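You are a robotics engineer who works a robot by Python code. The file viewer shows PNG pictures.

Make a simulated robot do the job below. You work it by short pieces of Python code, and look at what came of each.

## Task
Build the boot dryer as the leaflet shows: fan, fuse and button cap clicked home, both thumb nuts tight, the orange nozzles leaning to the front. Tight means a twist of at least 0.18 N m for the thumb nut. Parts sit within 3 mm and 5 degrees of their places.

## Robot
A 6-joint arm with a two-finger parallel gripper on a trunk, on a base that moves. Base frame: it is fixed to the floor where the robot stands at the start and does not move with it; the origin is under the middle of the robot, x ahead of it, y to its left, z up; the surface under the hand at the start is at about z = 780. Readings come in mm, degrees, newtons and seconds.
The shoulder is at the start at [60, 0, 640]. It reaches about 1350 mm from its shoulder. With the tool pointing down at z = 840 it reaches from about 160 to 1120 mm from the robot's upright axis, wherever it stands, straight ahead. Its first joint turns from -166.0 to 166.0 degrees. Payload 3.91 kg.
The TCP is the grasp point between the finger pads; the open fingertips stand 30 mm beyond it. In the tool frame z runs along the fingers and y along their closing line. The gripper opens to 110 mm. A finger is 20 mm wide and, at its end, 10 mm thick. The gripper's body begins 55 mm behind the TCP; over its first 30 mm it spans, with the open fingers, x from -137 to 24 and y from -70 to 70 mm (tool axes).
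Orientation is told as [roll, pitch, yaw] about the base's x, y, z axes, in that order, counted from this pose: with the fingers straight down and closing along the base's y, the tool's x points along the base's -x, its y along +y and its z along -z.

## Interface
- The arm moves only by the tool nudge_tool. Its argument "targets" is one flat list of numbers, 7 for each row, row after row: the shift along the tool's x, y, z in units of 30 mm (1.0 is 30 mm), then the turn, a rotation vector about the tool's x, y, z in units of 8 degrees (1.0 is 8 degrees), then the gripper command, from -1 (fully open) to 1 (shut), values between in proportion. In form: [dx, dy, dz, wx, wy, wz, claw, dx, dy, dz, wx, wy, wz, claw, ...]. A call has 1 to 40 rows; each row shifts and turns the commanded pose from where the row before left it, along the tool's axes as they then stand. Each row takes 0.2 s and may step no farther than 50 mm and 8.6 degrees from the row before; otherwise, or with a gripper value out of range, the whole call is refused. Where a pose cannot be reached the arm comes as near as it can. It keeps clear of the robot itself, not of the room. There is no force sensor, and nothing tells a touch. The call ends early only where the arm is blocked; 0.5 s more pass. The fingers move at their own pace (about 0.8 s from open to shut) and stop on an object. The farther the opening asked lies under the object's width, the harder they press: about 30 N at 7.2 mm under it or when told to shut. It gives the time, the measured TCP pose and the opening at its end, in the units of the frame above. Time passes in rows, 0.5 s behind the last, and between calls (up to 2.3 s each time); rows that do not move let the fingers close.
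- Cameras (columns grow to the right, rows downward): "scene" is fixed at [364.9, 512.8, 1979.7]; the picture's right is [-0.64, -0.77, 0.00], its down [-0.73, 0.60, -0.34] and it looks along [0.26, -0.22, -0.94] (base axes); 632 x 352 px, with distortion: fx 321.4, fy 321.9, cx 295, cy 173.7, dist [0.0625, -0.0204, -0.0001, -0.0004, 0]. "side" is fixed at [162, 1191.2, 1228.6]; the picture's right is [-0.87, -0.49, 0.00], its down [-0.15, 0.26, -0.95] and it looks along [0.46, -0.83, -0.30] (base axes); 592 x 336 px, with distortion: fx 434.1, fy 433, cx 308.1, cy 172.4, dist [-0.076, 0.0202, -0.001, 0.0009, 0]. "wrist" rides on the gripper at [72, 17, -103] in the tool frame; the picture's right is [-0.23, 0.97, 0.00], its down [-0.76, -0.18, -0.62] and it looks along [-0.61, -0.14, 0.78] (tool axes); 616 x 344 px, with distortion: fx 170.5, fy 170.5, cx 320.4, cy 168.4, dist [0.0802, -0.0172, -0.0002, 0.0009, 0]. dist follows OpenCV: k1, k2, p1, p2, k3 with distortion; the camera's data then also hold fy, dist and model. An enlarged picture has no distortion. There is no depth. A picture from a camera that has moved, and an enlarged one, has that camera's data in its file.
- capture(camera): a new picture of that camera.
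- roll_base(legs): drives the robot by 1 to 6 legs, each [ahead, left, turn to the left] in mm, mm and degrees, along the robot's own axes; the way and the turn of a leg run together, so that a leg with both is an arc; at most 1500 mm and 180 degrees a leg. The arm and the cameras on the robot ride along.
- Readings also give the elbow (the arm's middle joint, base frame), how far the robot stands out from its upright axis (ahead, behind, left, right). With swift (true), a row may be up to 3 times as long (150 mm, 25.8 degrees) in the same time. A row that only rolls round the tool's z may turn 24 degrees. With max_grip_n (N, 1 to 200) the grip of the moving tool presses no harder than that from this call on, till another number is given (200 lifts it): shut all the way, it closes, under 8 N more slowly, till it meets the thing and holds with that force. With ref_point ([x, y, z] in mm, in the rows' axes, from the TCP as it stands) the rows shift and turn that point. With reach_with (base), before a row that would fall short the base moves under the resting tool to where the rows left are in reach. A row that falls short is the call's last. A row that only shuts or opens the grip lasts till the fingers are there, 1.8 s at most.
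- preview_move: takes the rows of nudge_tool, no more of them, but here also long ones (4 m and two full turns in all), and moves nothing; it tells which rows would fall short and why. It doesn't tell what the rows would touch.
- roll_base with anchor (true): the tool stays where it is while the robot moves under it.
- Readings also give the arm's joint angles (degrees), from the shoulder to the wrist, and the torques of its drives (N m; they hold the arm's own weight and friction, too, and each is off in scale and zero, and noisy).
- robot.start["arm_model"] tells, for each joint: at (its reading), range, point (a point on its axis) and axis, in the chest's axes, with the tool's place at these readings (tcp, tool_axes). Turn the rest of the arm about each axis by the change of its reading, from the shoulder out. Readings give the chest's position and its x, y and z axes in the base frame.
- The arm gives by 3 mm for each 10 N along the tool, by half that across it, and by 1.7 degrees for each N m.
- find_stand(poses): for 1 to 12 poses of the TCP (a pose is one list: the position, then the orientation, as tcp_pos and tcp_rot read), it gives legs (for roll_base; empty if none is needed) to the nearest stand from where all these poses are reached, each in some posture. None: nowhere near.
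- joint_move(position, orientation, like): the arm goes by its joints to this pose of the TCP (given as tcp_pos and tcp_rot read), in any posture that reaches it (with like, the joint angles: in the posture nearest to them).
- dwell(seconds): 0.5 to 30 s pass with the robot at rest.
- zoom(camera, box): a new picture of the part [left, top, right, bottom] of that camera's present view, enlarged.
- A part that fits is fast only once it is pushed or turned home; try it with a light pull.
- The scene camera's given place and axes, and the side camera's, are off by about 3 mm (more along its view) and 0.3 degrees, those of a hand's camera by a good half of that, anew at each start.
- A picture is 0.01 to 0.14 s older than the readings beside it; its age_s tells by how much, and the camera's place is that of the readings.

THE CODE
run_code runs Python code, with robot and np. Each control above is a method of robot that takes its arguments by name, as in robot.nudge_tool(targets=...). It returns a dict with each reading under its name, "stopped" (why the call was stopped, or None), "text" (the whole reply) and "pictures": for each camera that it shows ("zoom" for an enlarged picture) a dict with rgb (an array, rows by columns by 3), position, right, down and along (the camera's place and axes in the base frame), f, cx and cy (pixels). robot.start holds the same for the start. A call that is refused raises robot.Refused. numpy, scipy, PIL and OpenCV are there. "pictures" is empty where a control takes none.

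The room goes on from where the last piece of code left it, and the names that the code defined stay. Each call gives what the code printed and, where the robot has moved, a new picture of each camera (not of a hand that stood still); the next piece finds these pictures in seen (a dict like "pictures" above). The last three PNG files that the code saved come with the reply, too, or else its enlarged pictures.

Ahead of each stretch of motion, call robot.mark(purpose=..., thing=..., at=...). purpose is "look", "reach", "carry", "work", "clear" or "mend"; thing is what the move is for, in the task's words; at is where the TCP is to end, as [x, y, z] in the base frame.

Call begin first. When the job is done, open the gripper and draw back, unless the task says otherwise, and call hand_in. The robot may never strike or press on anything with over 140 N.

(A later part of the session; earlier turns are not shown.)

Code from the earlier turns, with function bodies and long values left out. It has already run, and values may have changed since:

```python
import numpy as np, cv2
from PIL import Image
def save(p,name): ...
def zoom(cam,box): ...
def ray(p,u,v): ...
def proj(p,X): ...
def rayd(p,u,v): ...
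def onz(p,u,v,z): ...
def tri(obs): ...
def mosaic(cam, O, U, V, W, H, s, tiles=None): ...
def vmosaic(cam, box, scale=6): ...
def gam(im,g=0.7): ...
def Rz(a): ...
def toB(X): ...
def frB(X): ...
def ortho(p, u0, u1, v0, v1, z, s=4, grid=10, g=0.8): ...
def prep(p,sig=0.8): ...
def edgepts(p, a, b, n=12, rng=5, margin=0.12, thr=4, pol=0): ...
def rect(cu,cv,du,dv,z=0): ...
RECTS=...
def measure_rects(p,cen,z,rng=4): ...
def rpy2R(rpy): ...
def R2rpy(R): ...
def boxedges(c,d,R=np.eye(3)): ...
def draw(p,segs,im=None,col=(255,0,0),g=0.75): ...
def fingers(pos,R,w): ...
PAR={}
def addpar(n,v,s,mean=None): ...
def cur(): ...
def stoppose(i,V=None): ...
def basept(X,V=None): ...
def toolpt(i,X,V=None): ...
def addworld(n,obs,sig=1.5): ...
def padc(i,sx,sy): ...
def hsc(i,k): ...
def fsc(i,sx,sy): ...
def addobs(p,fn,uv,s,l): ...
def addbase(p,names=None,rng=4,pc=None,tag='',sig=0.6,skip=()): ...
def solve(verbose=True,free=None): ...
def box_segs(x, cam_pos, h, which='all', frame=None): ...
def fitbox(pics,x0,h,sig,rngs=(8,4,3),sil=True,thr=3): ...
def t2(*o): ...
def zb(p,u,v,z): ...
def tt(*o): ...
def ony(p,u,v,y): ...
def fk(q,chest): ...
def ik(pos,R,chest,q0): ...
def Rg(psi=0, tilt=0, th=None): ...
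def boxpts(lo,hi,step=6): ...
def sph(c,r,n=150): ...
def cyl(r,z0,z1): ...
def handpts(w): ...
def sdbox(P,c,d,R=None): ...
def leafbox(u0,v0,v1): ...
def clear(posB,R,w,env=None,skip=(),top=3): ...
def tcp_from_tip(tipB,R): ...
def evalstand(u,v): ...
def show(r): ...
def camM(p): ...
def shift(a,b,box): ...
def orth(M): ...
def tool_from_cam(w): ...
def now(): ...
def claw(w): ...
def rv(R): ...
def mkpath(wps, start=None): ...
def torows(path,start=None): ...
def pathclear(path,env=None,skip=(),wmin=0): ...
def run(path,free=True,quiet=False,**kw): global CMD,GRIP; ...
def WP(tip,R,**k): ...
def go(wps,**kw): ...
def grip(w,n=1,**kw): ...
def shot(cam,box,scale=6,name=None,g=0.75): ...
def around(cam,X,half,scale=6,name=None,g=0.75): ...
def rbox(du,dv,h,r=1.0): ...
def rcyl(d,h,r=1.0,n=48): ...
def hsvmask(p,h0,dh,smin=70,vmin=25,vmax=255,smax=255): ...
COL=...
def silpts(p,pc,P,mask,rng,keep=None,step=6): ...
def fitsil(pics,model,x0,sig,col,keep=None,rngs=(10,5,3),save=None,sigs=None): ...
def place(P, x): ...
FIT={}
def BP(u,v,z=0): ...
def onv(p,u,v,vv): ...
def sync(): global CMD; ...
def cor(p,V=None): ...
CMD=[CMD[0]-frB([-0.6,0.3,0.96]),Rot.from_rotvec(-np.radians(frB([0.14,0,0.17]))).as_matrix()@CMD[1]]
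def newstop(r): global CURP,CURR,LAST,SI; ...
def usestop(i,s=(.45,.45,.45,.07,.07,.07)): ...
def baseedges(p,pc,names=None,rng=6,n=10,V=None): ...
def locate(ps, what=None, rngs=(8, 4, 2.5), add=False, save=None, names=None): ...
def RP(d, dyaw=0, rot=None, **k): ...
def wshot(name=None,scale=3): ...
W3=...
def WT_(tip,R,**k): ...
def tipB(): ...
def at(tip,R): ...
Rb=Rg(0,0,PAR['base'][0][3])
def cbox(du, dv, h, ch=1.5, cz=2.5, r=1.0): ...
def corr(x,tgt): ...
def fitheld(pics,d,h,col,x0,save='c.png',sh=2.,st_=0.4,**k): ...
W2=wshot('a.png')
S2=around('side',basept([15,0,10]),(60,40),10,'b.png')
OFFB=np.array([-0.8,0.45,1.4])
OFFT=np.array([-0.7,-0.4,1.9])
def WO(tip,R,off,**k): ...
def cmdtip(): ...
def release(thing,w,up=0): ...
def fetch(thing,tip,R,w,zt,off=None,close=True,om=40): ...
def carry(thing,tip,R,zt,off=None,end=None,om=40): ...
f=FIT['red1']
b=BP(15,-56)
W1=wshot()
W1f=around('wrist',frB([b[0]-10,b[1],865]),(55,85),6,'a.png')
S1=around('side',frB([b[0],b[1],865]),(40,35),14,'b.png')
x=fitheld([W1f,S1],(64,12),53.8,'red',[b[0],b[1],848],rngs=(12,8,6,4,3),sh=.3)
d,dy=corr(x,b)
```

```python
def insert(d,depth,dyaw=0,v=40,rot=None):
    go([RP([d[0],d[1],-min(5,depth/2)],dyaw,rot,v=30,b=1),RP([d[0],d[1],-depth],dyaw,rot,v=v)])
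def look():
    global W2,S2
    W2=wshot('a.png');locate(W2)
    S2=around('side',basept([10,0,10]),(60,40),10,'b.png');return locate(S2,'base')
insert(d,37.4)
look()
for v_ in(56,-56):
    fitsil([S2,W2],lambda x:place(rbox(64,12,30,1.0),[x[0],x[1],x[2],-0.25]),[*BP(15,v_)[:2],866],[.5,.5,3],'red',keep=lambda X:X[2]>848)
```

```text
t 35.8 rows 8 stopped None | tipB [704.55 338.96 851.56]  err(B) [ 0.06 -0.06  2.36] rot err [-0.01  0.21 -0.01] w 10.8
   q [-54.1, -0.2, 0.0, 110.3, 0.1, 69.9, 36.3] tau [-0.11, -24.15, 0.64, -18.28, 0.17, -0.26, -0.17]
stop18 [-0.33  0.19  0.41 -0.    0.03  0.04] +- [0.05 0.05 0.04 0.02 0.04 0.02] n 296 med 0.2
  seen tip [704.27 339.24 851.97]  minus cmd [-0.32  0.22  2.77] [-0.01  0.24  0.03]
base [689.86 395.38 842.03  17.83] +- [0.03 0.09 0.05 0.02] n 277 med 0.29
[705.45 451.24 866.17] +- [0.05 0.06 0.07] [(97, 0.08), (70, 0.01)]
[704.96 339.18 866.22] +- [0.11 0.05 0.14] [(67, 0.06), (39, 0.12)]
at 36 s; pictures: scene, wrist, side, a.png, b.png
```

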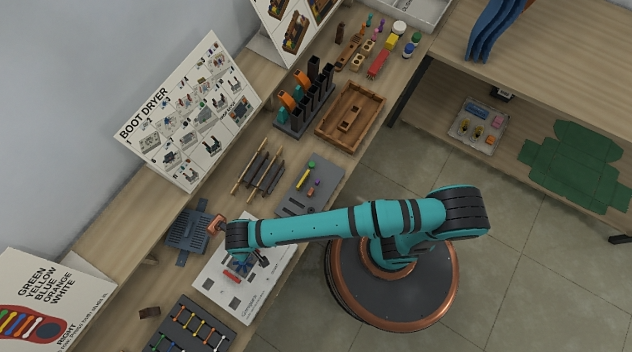

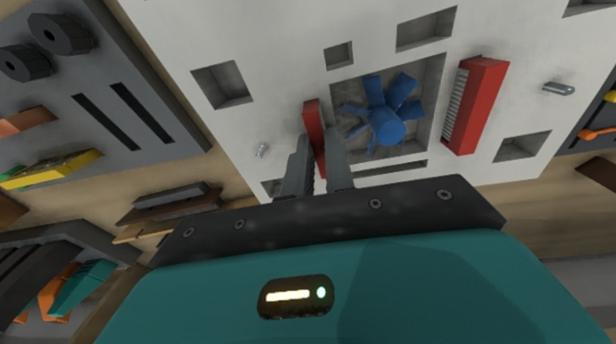

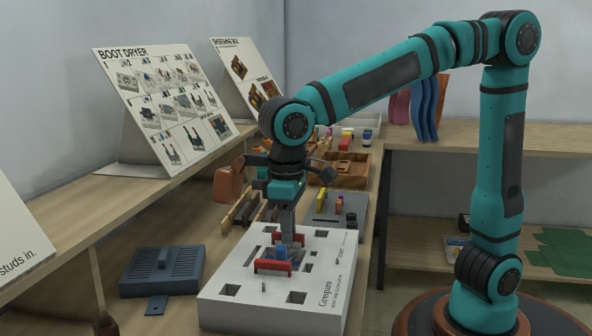

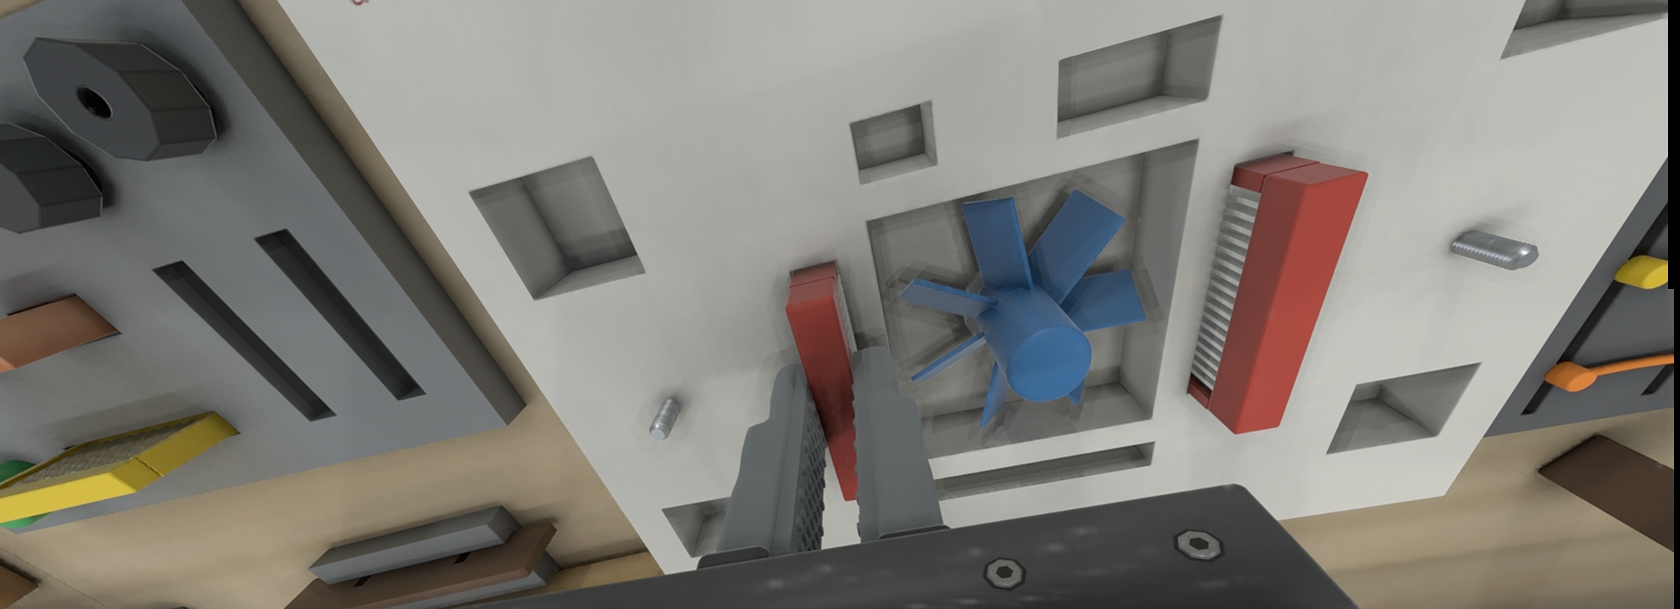

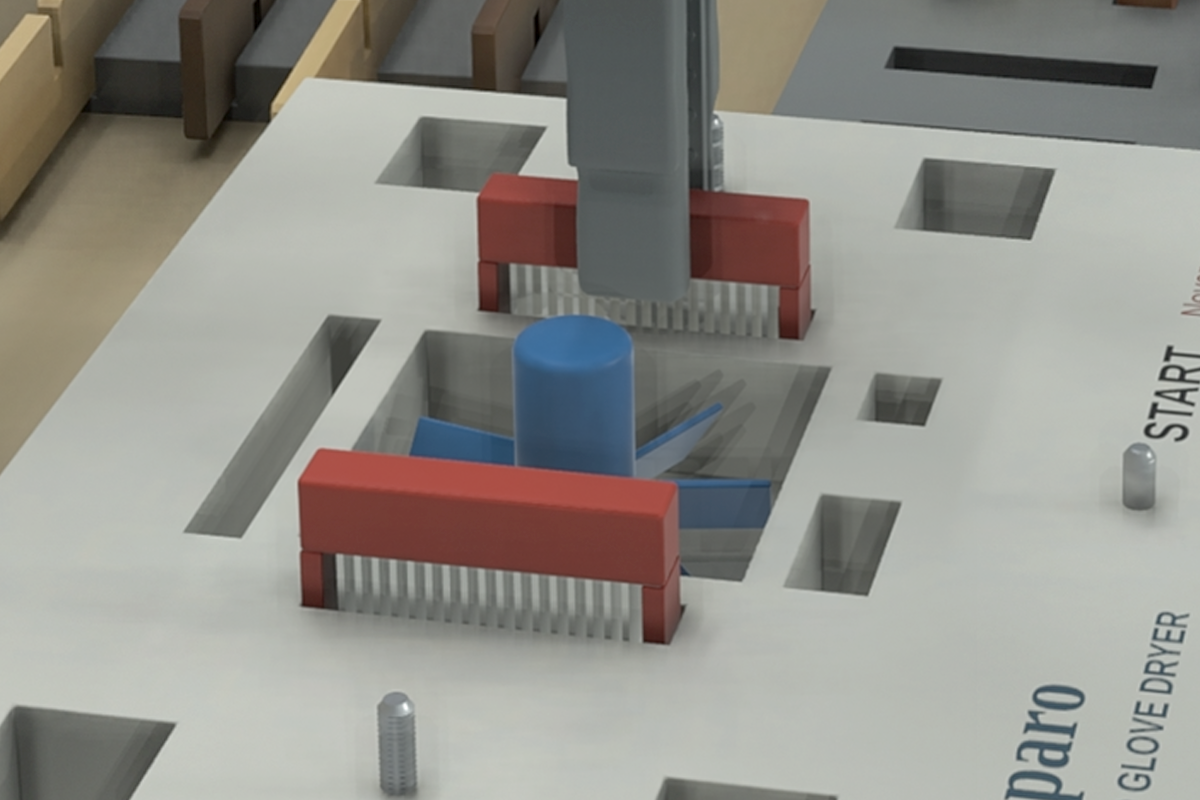

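```python
release('red plate',26)
f=FIT['yel'];R9=Rg(90,0,18.2);R9b=Rg(90,0,PAR['base'][0][3])
fetch('yellow plate',[f[0],f[1],f[2]-13],R9,24,892)
b=BP(70,0)
carry('yellow plate',[b[0],b[1],890],R9b,926,end=853)
W1=wshot();locate(W1)
W1f=around('wrist',frB([b[0],b[1]-10,865]),(55,95),6,'a.png')
S1=around('side',frB([b[0],b[1],865]),(40,38),14,'b.png');locate(S1,'base')
x=fitheld([W1f,S1],(10,84),53.8,'yel',[b[0],b[1],849],rngs=(12,8,6,4,3),sh=.5);d,dy=corr(x,b)
```

```text
t 36.4 rows 1 stopped None | tipB [705.52 338.67 849.87]  err(B) [ 1.06 -0.35  0.67] rot err [-0.01  0.25  0.08] w 25.8
t 40.5 rows 18 stopped None | tipB [689.98  27.49 824.53]  err(B) [-0.55 -0.58  1.04] rot err [ 0.07  0.02 -0.13] w 24.2
t 41.0 rows 1 stopped None | tipB [689.51  27.84 824.58]  err(B) [-1.   -0.23  1.09] rot err [ 0.07  0.04 -0.13] w 8.9
t 44.8 rows 17 stopped None | tipB [759.88 394.41 889.34]  err(B) [-0.67 -0.28  0.74] rot err [0.11 0.18 0.24] w 8.9
   q [-55.1, 6.2, 0.0, 98.8, 0.1, 74.9, -52.9] tau [0.11, -32.74, 0.3, -20.71, 0.57, -0.01, -0.27]
stop22 [-0.19  0.27  1.54 -0.07  0.    0.05] +- [0.12 0.16 0.14 0.06 0.05 0.05] n 148 med 0.1
  seen tip [759.77 394.69 890.88]  minus cmd [-0.87  0.06  2.28] [0.05 0.2  0.29]
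base [689.77 394.95 842.01  17.92] +- [0.05 0.13 0.05 0.03] n 73 med 0.25
[760.16 394.21 850.72  -0.24   0.19  -0.24  53.71] +- [0.13 0.16 0.29 0.16 0.21 0.25 0.42] [(162, 0.2), (189, 0.2)]
shift [-0.32  0.87] gap 8.72 dyaw -0.02 tilts [ 0.19 -0.24]
at 45 s; pictures: scene, wrist, side, a.png, b.png, c.png
```

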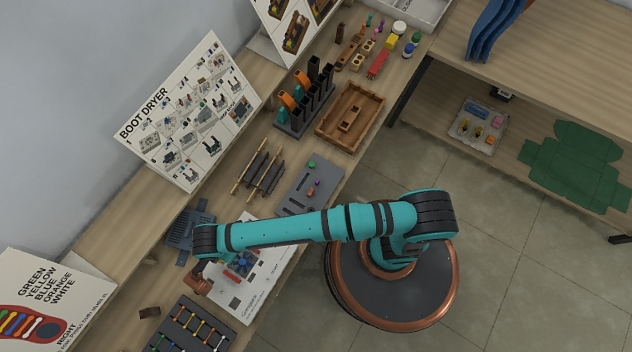

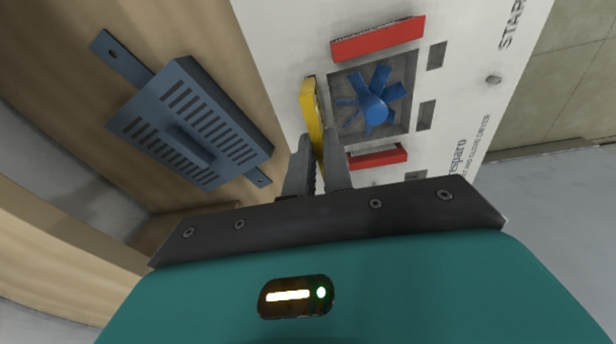

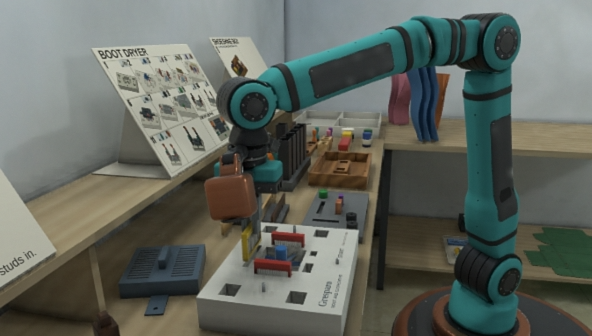

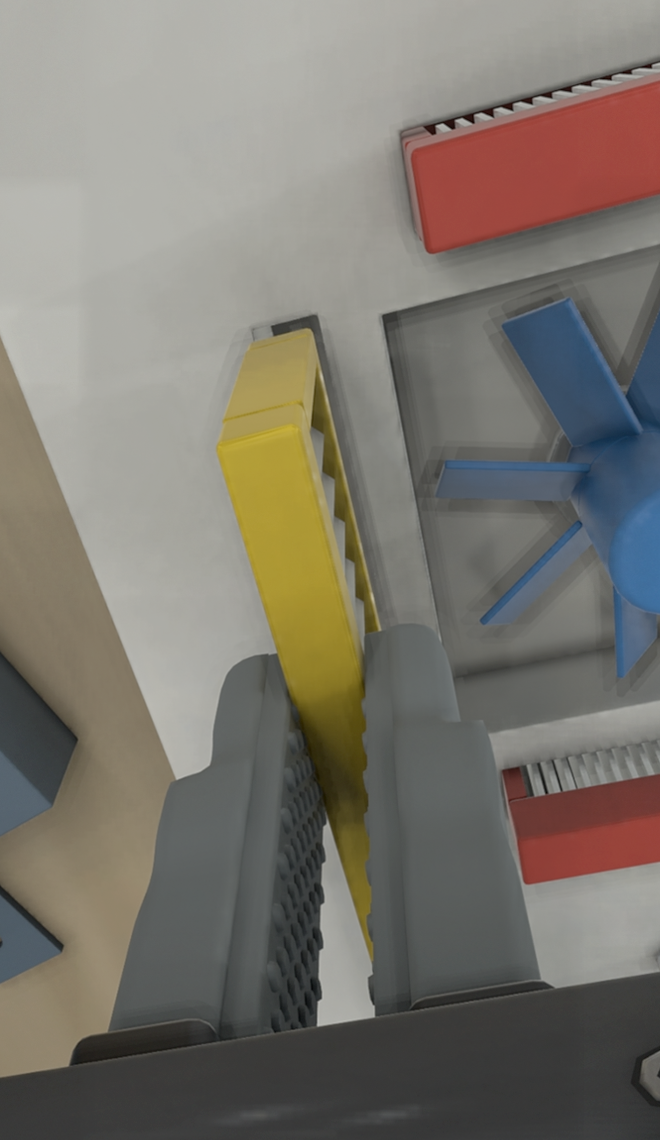

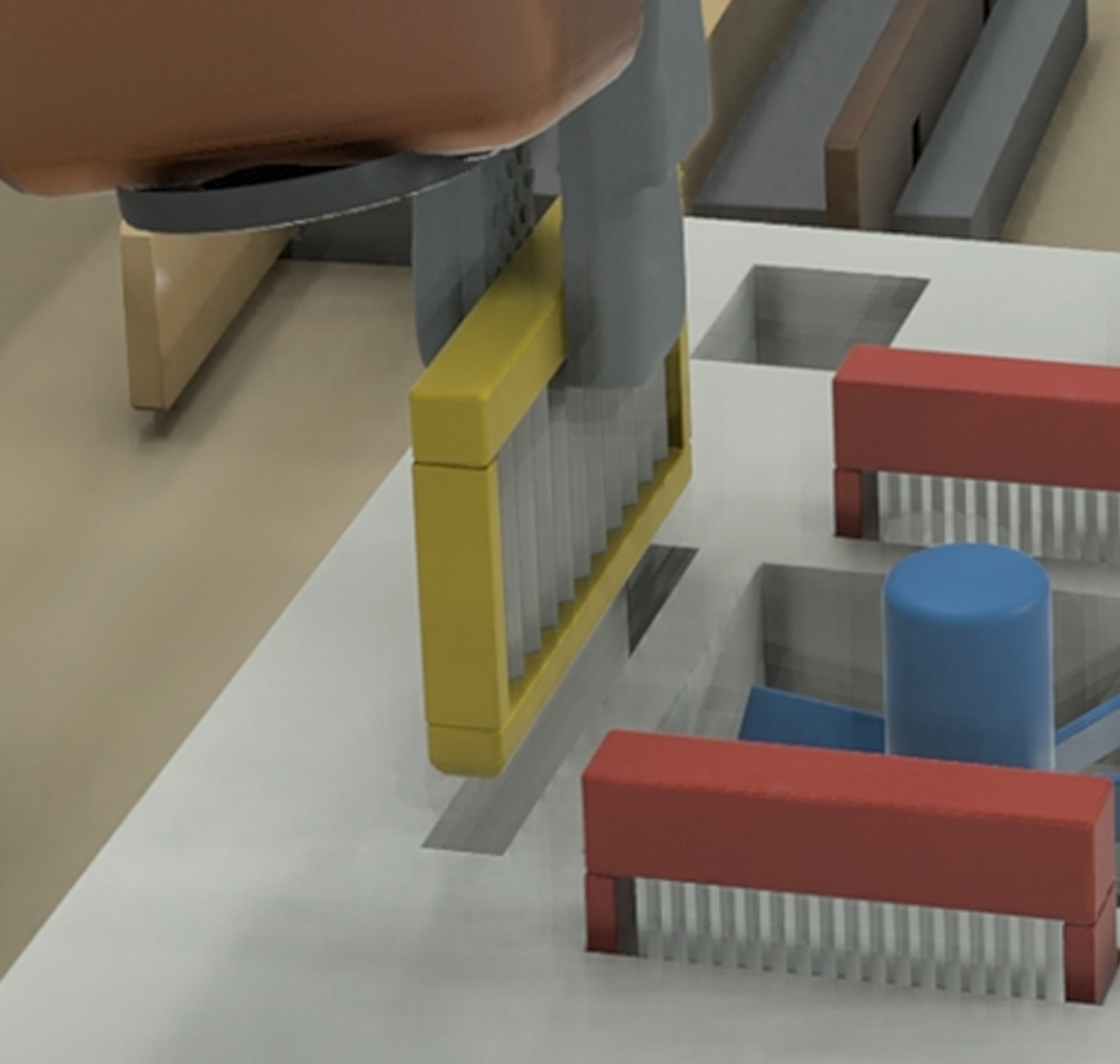

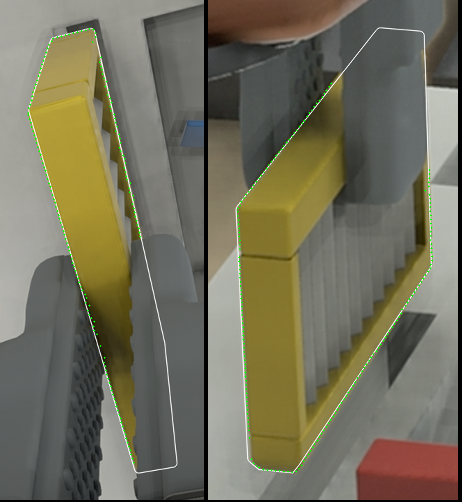

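```python
WC1=shot('wrist',[80,20,300,200],6)
insert([-0.5,0.8],8.7+30+1)
look()
fitsil([S2,W2],lambda x:place(rbox(10,84,30,1.0),[x[0],x[1],x[2],-0.25]),[*BP(70,0)[:2],866],[.5,.5,3],'yel',keep=lambda X:X[2]>848)
```

```text
t 46.6 rows 8 stopped None | tipB [760.22 395.51 852.26]  err(B) [0.13 0.03 3.36] rot err [0.11 0.09 0.21] w 8.9
   q [-55.2, 7.0, 0.0, 101.9, 0.1, 71.0, -52.9] tau [0.93, -29.94, 0.68, -18.03, 0.51, 0.12, -0.1]
stop23 [-0.49 -0.53  0.34 -0.05  0.04  0.02] +- [0.1  0.14 0.11 0.06 0.04 0.05] n 127 med 0.06
  seen tip [759.56 395.15 852.6 ]  minus cmd [-0.58 -0.28  3.7 ] [0.08 0.15 0.23]
base [689.86 395.29 842.02  17.83] +- [0.04 0.1  0.05 0.03] n 203 med 0.26
[759.75 394.54 865.91] +- [0.06 0.17 0.24] [(45, 0.08), (45, 0.13)]
at 47 s; pictures: scene, wrist, side, a.png, b.png
```

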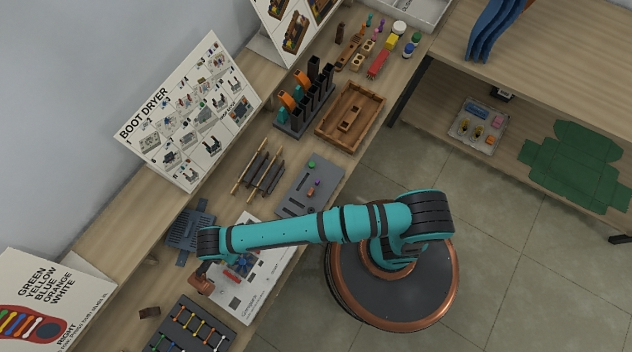

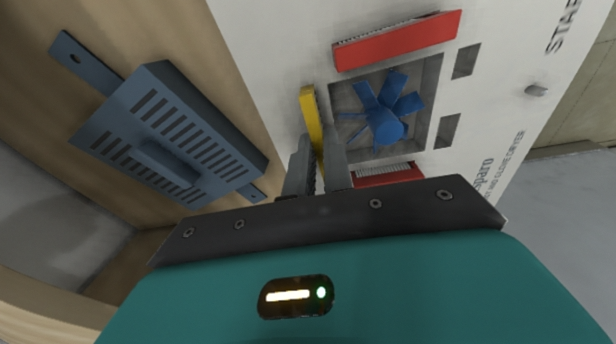

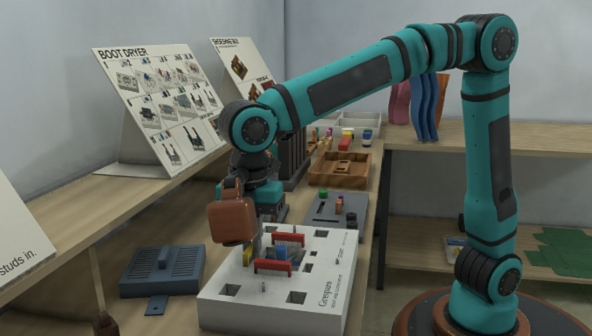

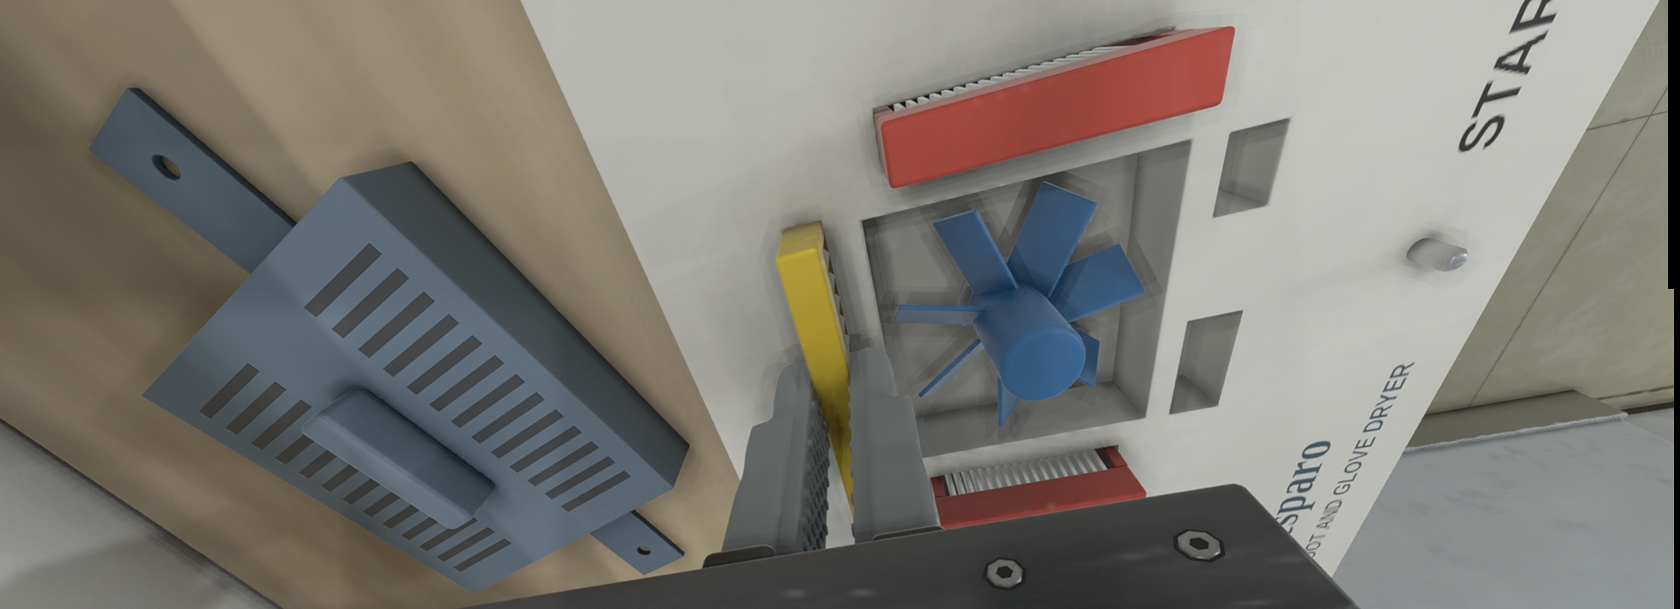

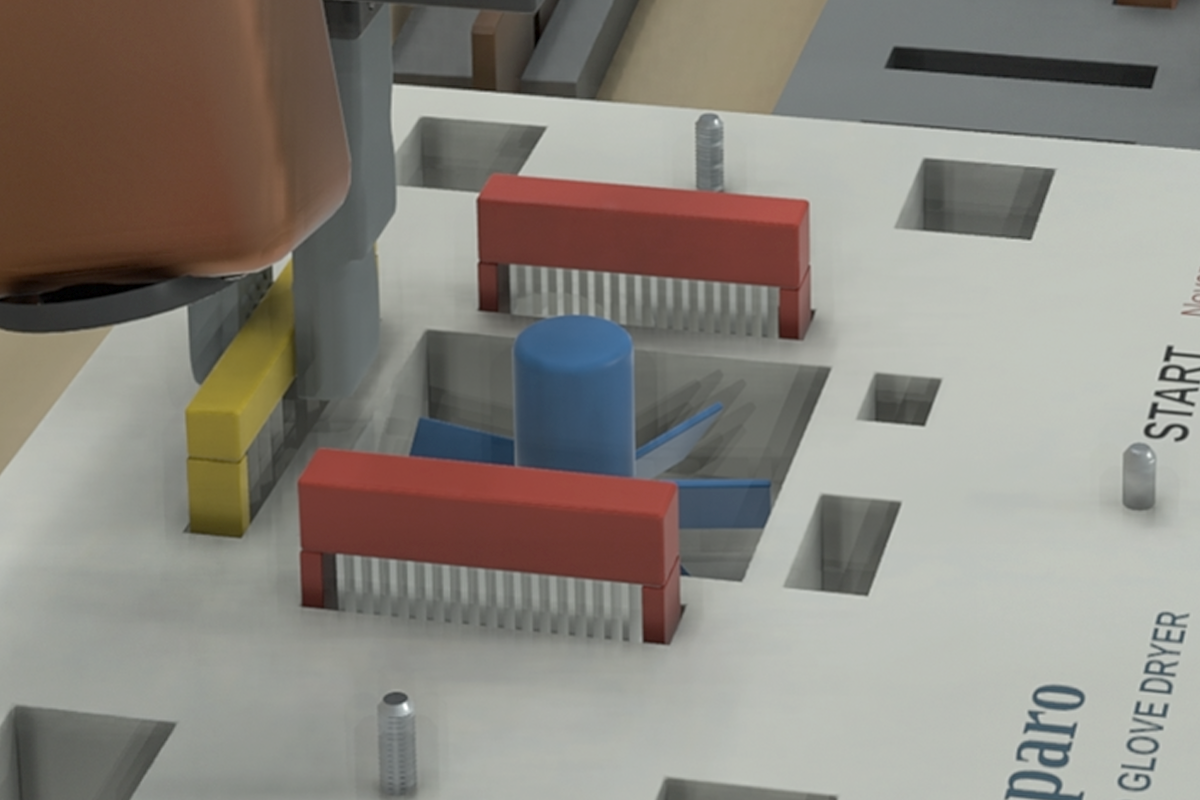

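```python
WC2=shot('wrist',[60,25,290,215],6)
OFFB=np.array([-0.8,0.0,2.0]);OFFT=np.array([-0.7,-0.4,1.4])
release('yellow plate',24)
f=FIT['purple'];R9=Rg(90,0,18.2);R9b=Rg(90,0,PAR['base'][0][3])
fetch('fuse',[f[0],f[1],f[2]-12],R9,26,895)
b=BP(-40,-30)
carry('fuse',[b[0],b[1],878],R9b,908,end=850)
W1=wshot();locate(W1)
W1f=around('wrist',frB([b[0],b[1]-5,862]),(45,55),8,'a.png')
S1=around('side',frB([b[0],b[1],862]),(35,30),14,'b.png');locate(S1,'base')
x=fitheld([W1f,S1],(12,18),42,'purple',[b[0],b[1],848],rngs=(14,10,6,4,3),sh=1);d,dy=corr(x,b)
```

```text
t 47.3 rows 1 stopped None | tipB [760.62 394.74 849.87]  err(B) [ 0.56 -0.74  0.97] rot err [ 0.09  0.14 -0.34] w 23.7
t 51.0 rows 17 stopped None | tipB [639.53   1.74 815.21]  err(B) [-0.65 -0.64  1.37] rot err [-0.05  0.22 -0.04] w 25.9
t 52.1 rows 1 stopped None | tipB [639.73   1.96 815.4 ]  err(B) [-0.4  -0.42  1.56] rot err [-0.05  0.29 -0.04] w 10.9
t 55.7 rows 16 stopped None | tipB [649.43 365.73 875.88]  err(B) [-1.01  0.16 -0.12] rot err [0.   0.13 0.22] w 10.9
   q [-59.7, -3.3, 0.0, 110.9, 0.1, 72.4, -48.3] tau [-0.42, -22.81, 0.61, -20.15, 0.66, 0.04, -0.15]
stop27 [-0.54  0.5   0.98 -0.08 -0.02  0.01] +- [0.12 0.1  0.12 0.06 0.06 0.03] n 131 med 0.2
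  seen tip [649.07 366.33 876.86]  minus cmd [-1.43  0.77  0.86] [-0.08  0.14  0.24]
base [689.86 395.41 842.01  17.89] +- [0.04 0.11 0.05 0.03] n 73 med 0.49
[649.44 365.85 846.36  -0.26  -0.05  -0.48  41.93] +- [0.14 0.12 0.22 0.37 0.29 0.21 0.28] [(64, 0.11), (86, 0.13)]
shift [ 0.26 -0.29] gap 4.36 dyaw 0.01 tilts [-0.05 -0.48]
at 56 s; pictures: scene, wrist, side, a.png, b.png, c.png
```

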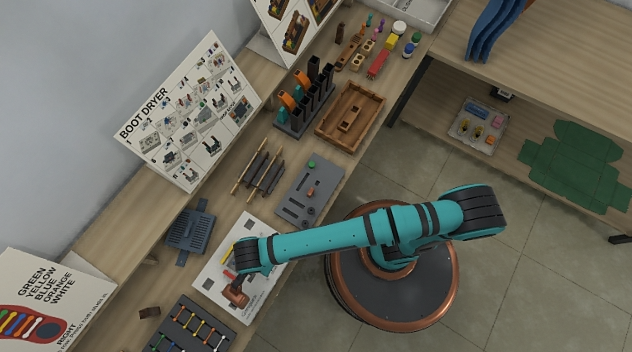

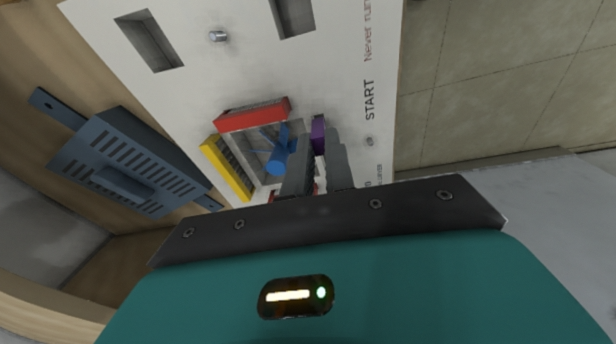

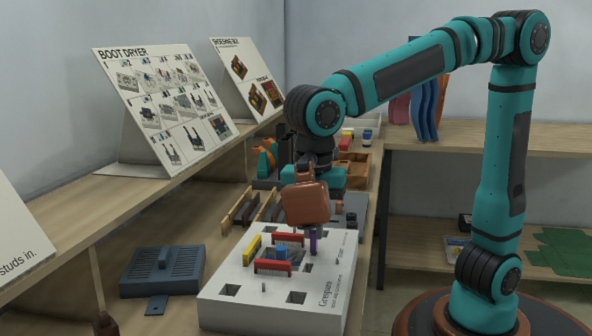

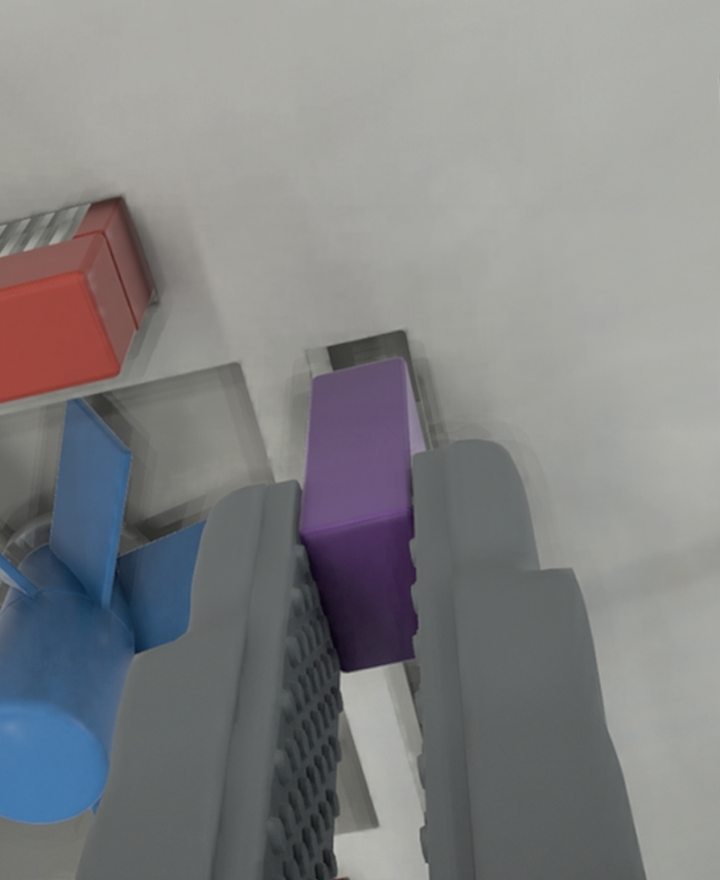

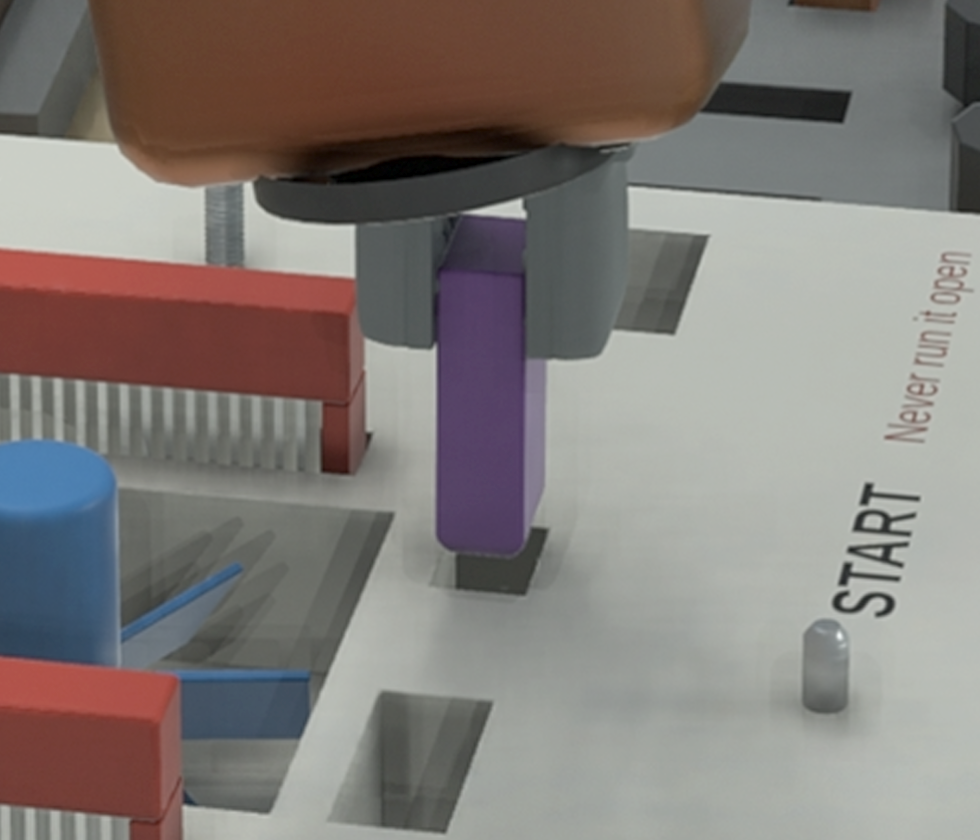

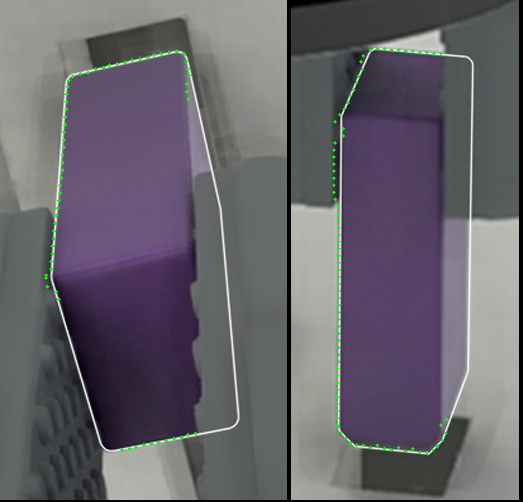

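```python
p18=dict(W2,stop=18)
print(onv(p18,922,146,BP(-33.5,-20.5)[1]),BP(-33.5,-20.5),onv(p18,1163,96,BP(-32.5,40.5)[1]),BP(-32.5,40.5),onv(p18,568,270,BP(-25.8,-135.2)[1]),BP(-25.8,-135.2))
def onu(p,u,v,uu):
    pc=cor(p);d=toB(rayd(pc,u,v));o=toB(pc['position']);return o+d*(uu-o[0])/d[0]
dp=842-onu(p18,922,146,BP(-33.5,-20.5)[0])[2];print('depth',dp)
robot.mark(purpose='work',thing='fuse',at=(CMD[0]-[0,0,4.4+dp]).round(1).tolist())
if 16<dp<26:
    insert([0.2,-0.3],4.4+dp+7,v=30)
    look()
    W2f=around('wrist',frB([b[0],b[1]-5,852]),(45,55),8)
    fitsil([S2,W2f],lambda x:place(rbox(12,18,30,1.0),[x[0],x[1],x[2],-0.25]),[*b[:2],884-dp],[.5,.5,3],'purple',keep=lambda X:X[2]>848,save='c.png')
```

```text
[655.4 375.  813. ] [656.2 375.  842. ] [657.7 436.  821.7] [657.5 436.  842. ] [662.3 260.3 817.7] [663.4 260.3 842. ]
depth 35.20458293066281
at 56 s; pictures: none, as the robot has not moved
```

```python
tiles=[]
for dp in(None,20,26):
    segs=[] if dp is None else [(basept(a),basept(b_)) for k in('purple','brown','sFR') for a,b_ in boxedges([*RECTS[k][:2],-dp/2],[*RECTS[k][2:],dp])]
    q=dict(cor(W3));k=3;q['rgb']=cv2.resize(W3['rgb'][70:270,590:990],None,fx=k,fy=k,interpolation=cv2.INTER_CUBIC);q['f']*=k;q['cx']=(q['cx']-590+.5)*k-.5;q['cy']=(q['cy']-70+.5)*k-.5
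    tiles.append(draw(q,segs,g=0.9))
Image.fromarray(np.vstack(tiles)).save('a.png')
```

```text
at 56 s; pictures: a.png
```

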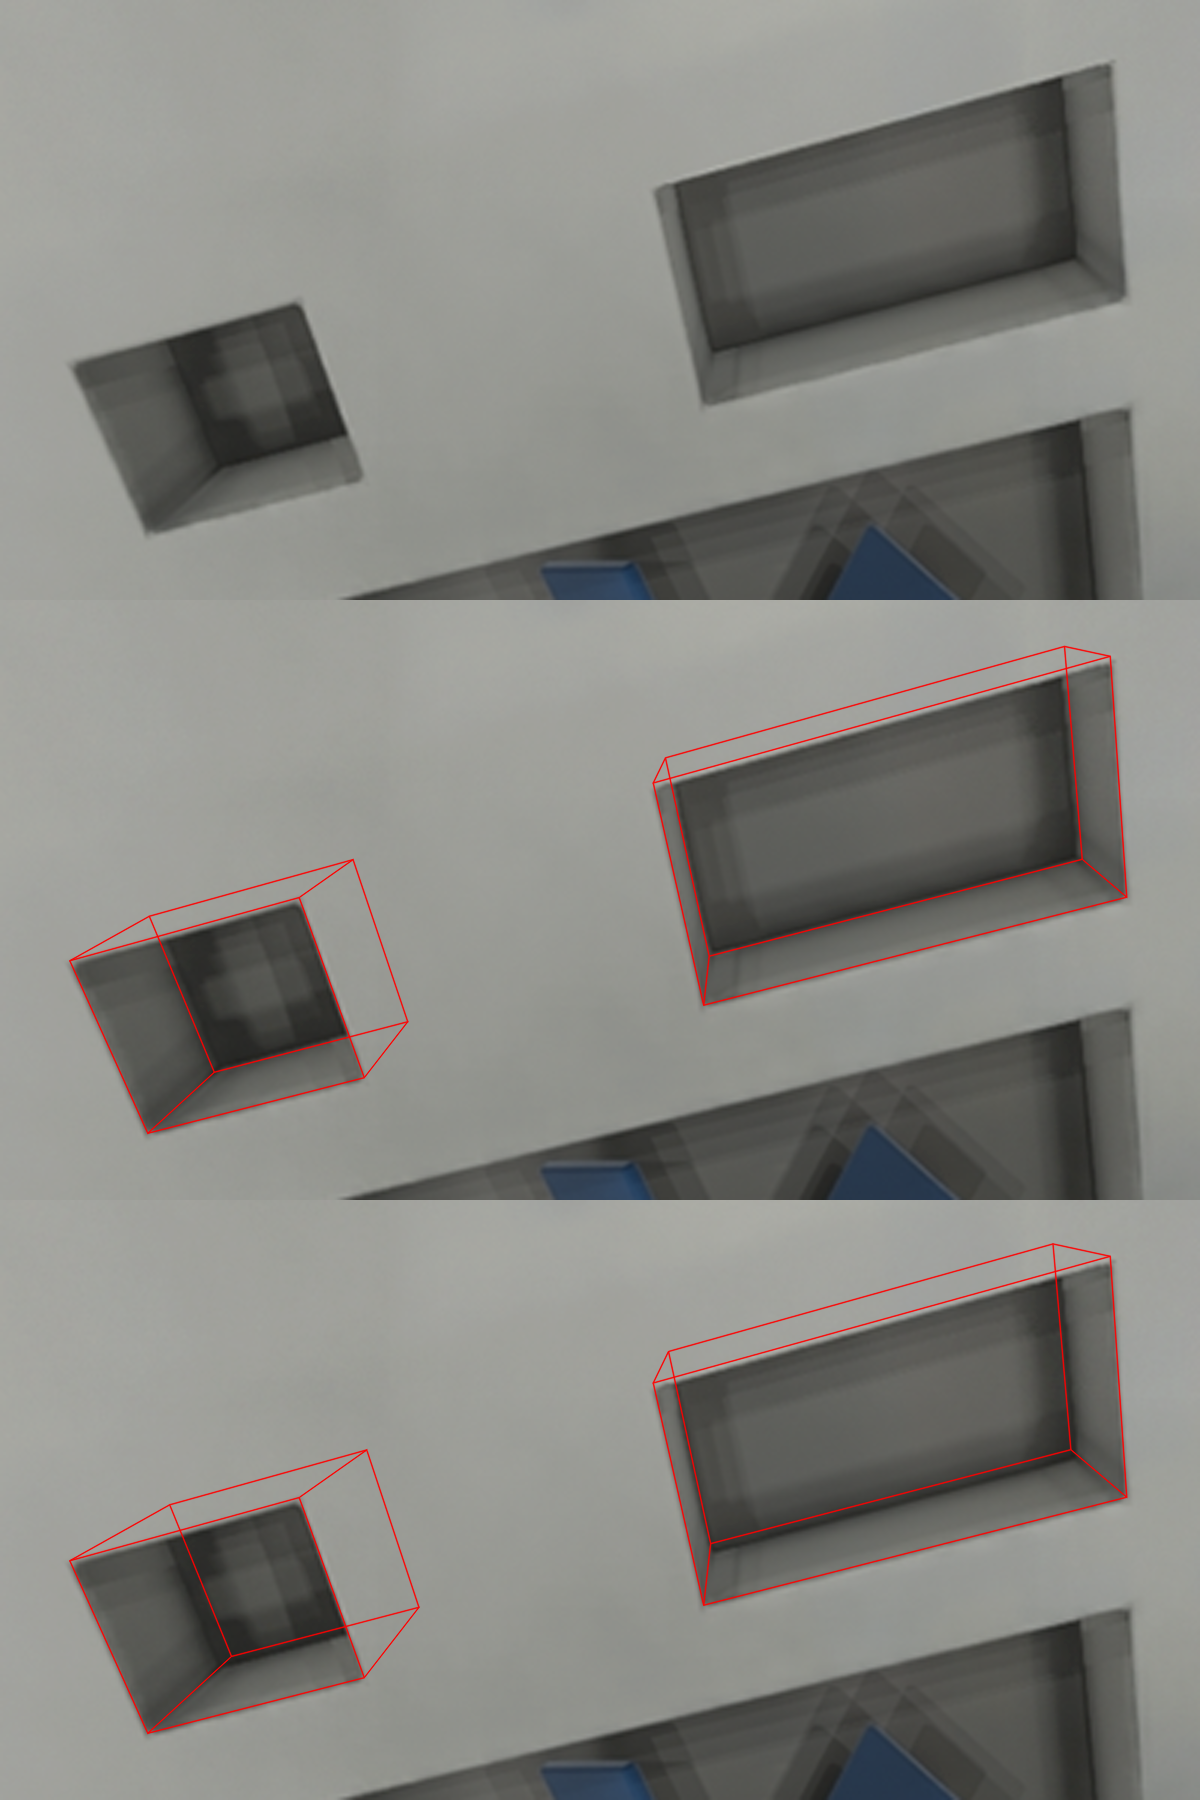

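```python
dp=22
robot.mark(purpose='work',thing='fuse',at=(CMD[0]-[0,0,4.4+dp]).round(1).tolist())
insert([0.2,-0.3],4.4+dp+7,v=30)
look()
W2f=around('wrist',frB([b[0],b[1]-5,852]),(45,55),8)
fitsil([S2,W2f],lambda x:place(rbox(12,18,30,1.0),[x[0],x[1],x[2],-0.25]),[*b[:2],884-dp],[.5,.5,3],'purple',keep=lambda X:X[2]>848,save='c.png')
```

```text
t 57.5 rows 8 stopped None | tipB [651.17 365.67 849.66]  err(B) [0.5  0.35 7.06] rot err [0.11 0.07 0.19] w 10.9
   q [-59.7, -2.5, 0.0, 113.0, 0.1, 69.5, -48.4] tau [0.35, -11.61, 0.21, -11.12, 0.41, -0.41, -0.17]
stop28 [-1.86 -0.07  1.07 -0.11 -0.01  0.03] +- [0.1  0.08 0.12 0.06 0.06 0.04] n 104 med 0.3
  seen tip [649.36 366.13 850.73]  minus cmd [-1.35  0.86  8.13] [-0.    0.1   0.22]
base [689.82 395.41 842.02  17.82] +- [0.04 0.11 0.05 0.02] n 113 med 0.36
[649.51 366.29 861.02] +- [0.08 0.26 0.4 ] [(13, 0.56), (44, 0.14)]
at 58 s; pictures: scene, wrist, side, a.png, b.png, c.png
```

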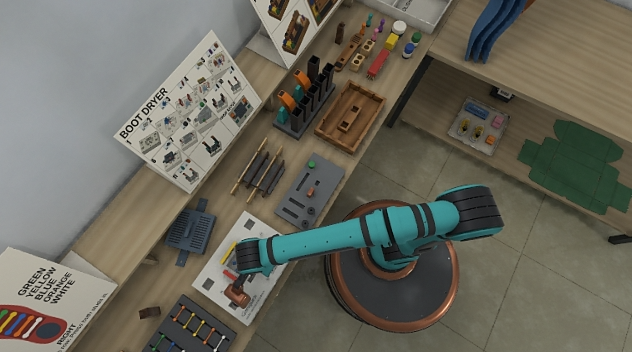

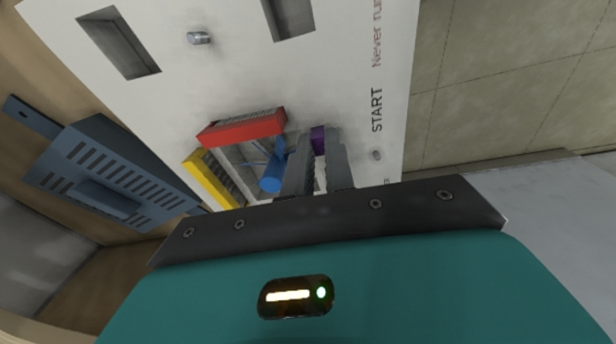

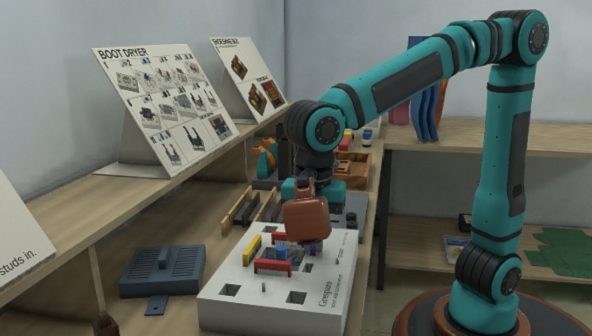

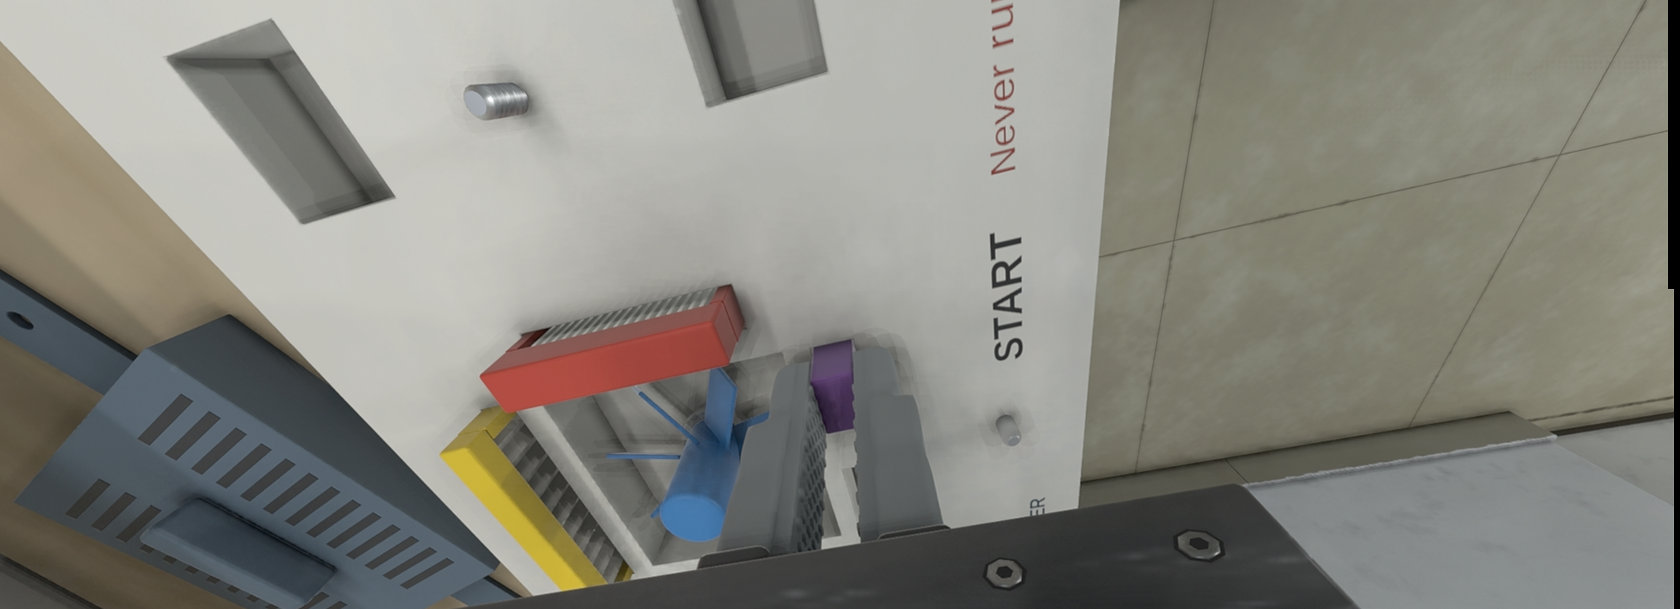

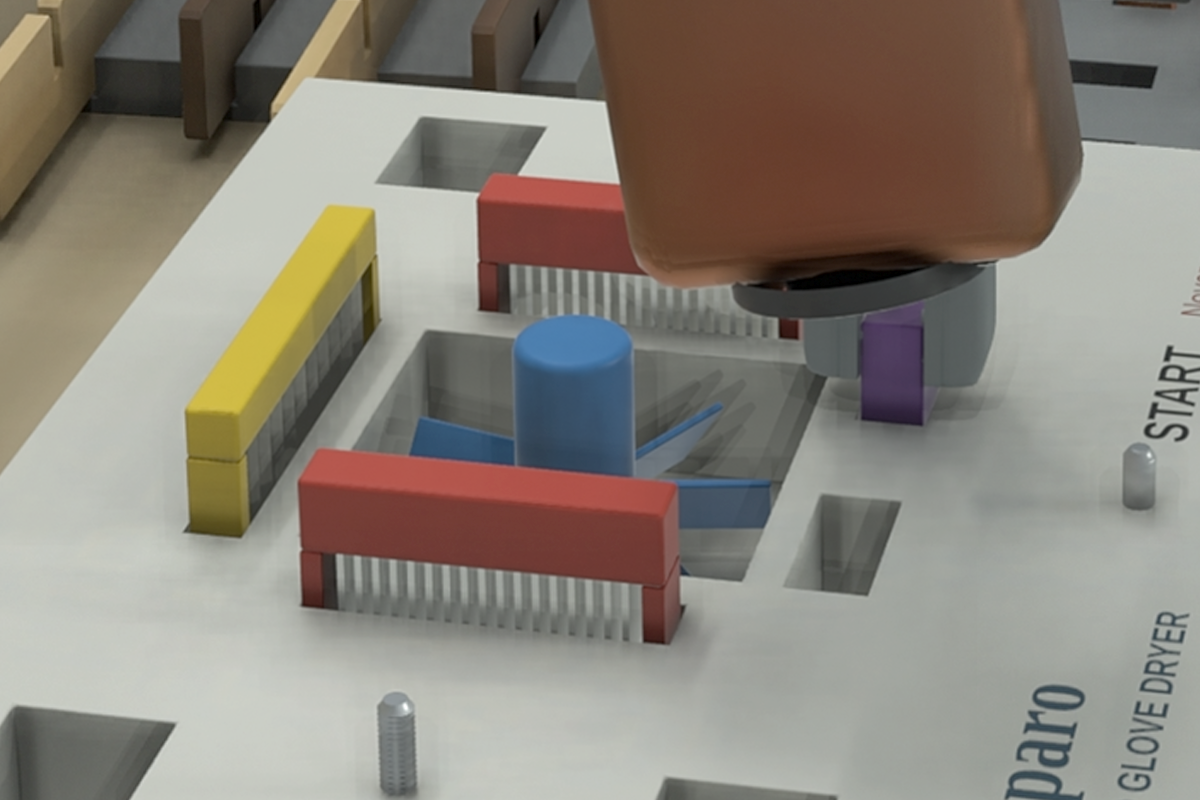

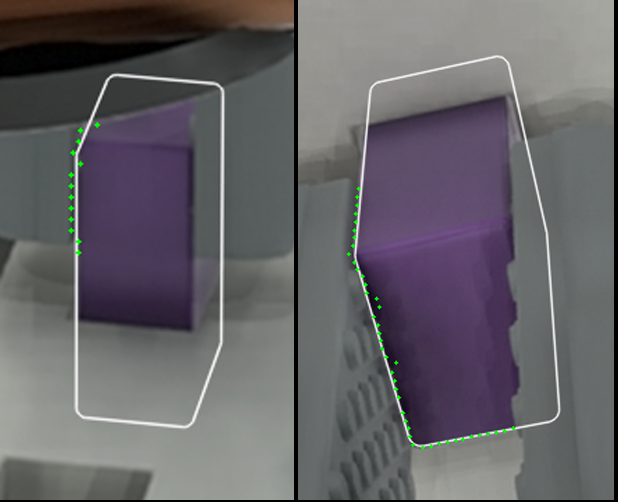

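```python
go([RP([0,0,9.3],v=20)])
W3=wshot();locate(W3)
W3f=around('wrist',frB([b[0],b[1]-5,852]),(45,55),8)
S3=around('side',basept([10,0,10]),(60,40),10)
print('slip in hand',shift(W2f,W3f,(300,480,420,680)),'side',shift(S2,S3,(840,310,950,440)))
Image.fromarray(np.hstack([gam(S2['rgb'][260:460,760:1040]),gam(S3['rgb'][260:460,760:1040])])).resize((1120,400)).save('a.png')
```

```text
t 58.4 rows 4 stopped None | tipB [649.7  365.71 849.78]  err(B) [-0.83  0.46 -2.12] rot err [-0.01  0.34  0.15] w 10.9
   q [-59.6, -2.5, 0.0, 112.9, 0.2, 69.8, -48.4] tau [-0.6, -23.56, 0.45, -21.37, 0.21, -0.32, -0.16]
stop29 [-0.35  0.4   1.11 -0.12 -0.04  0.06] +- [0.09 0.08 0.11 0.05 0.05 0.03] n 121 med 0.31
  seen tip [649.49 366.14 850.89]  minus cmd [-1.22  0.87 -1.01] [-0.14  0.33  0.21]
slip in hand [-1.1  1.1] side [-0.6  0.1]
at 58 s; pictures: scene, wrist, side, a.png
```

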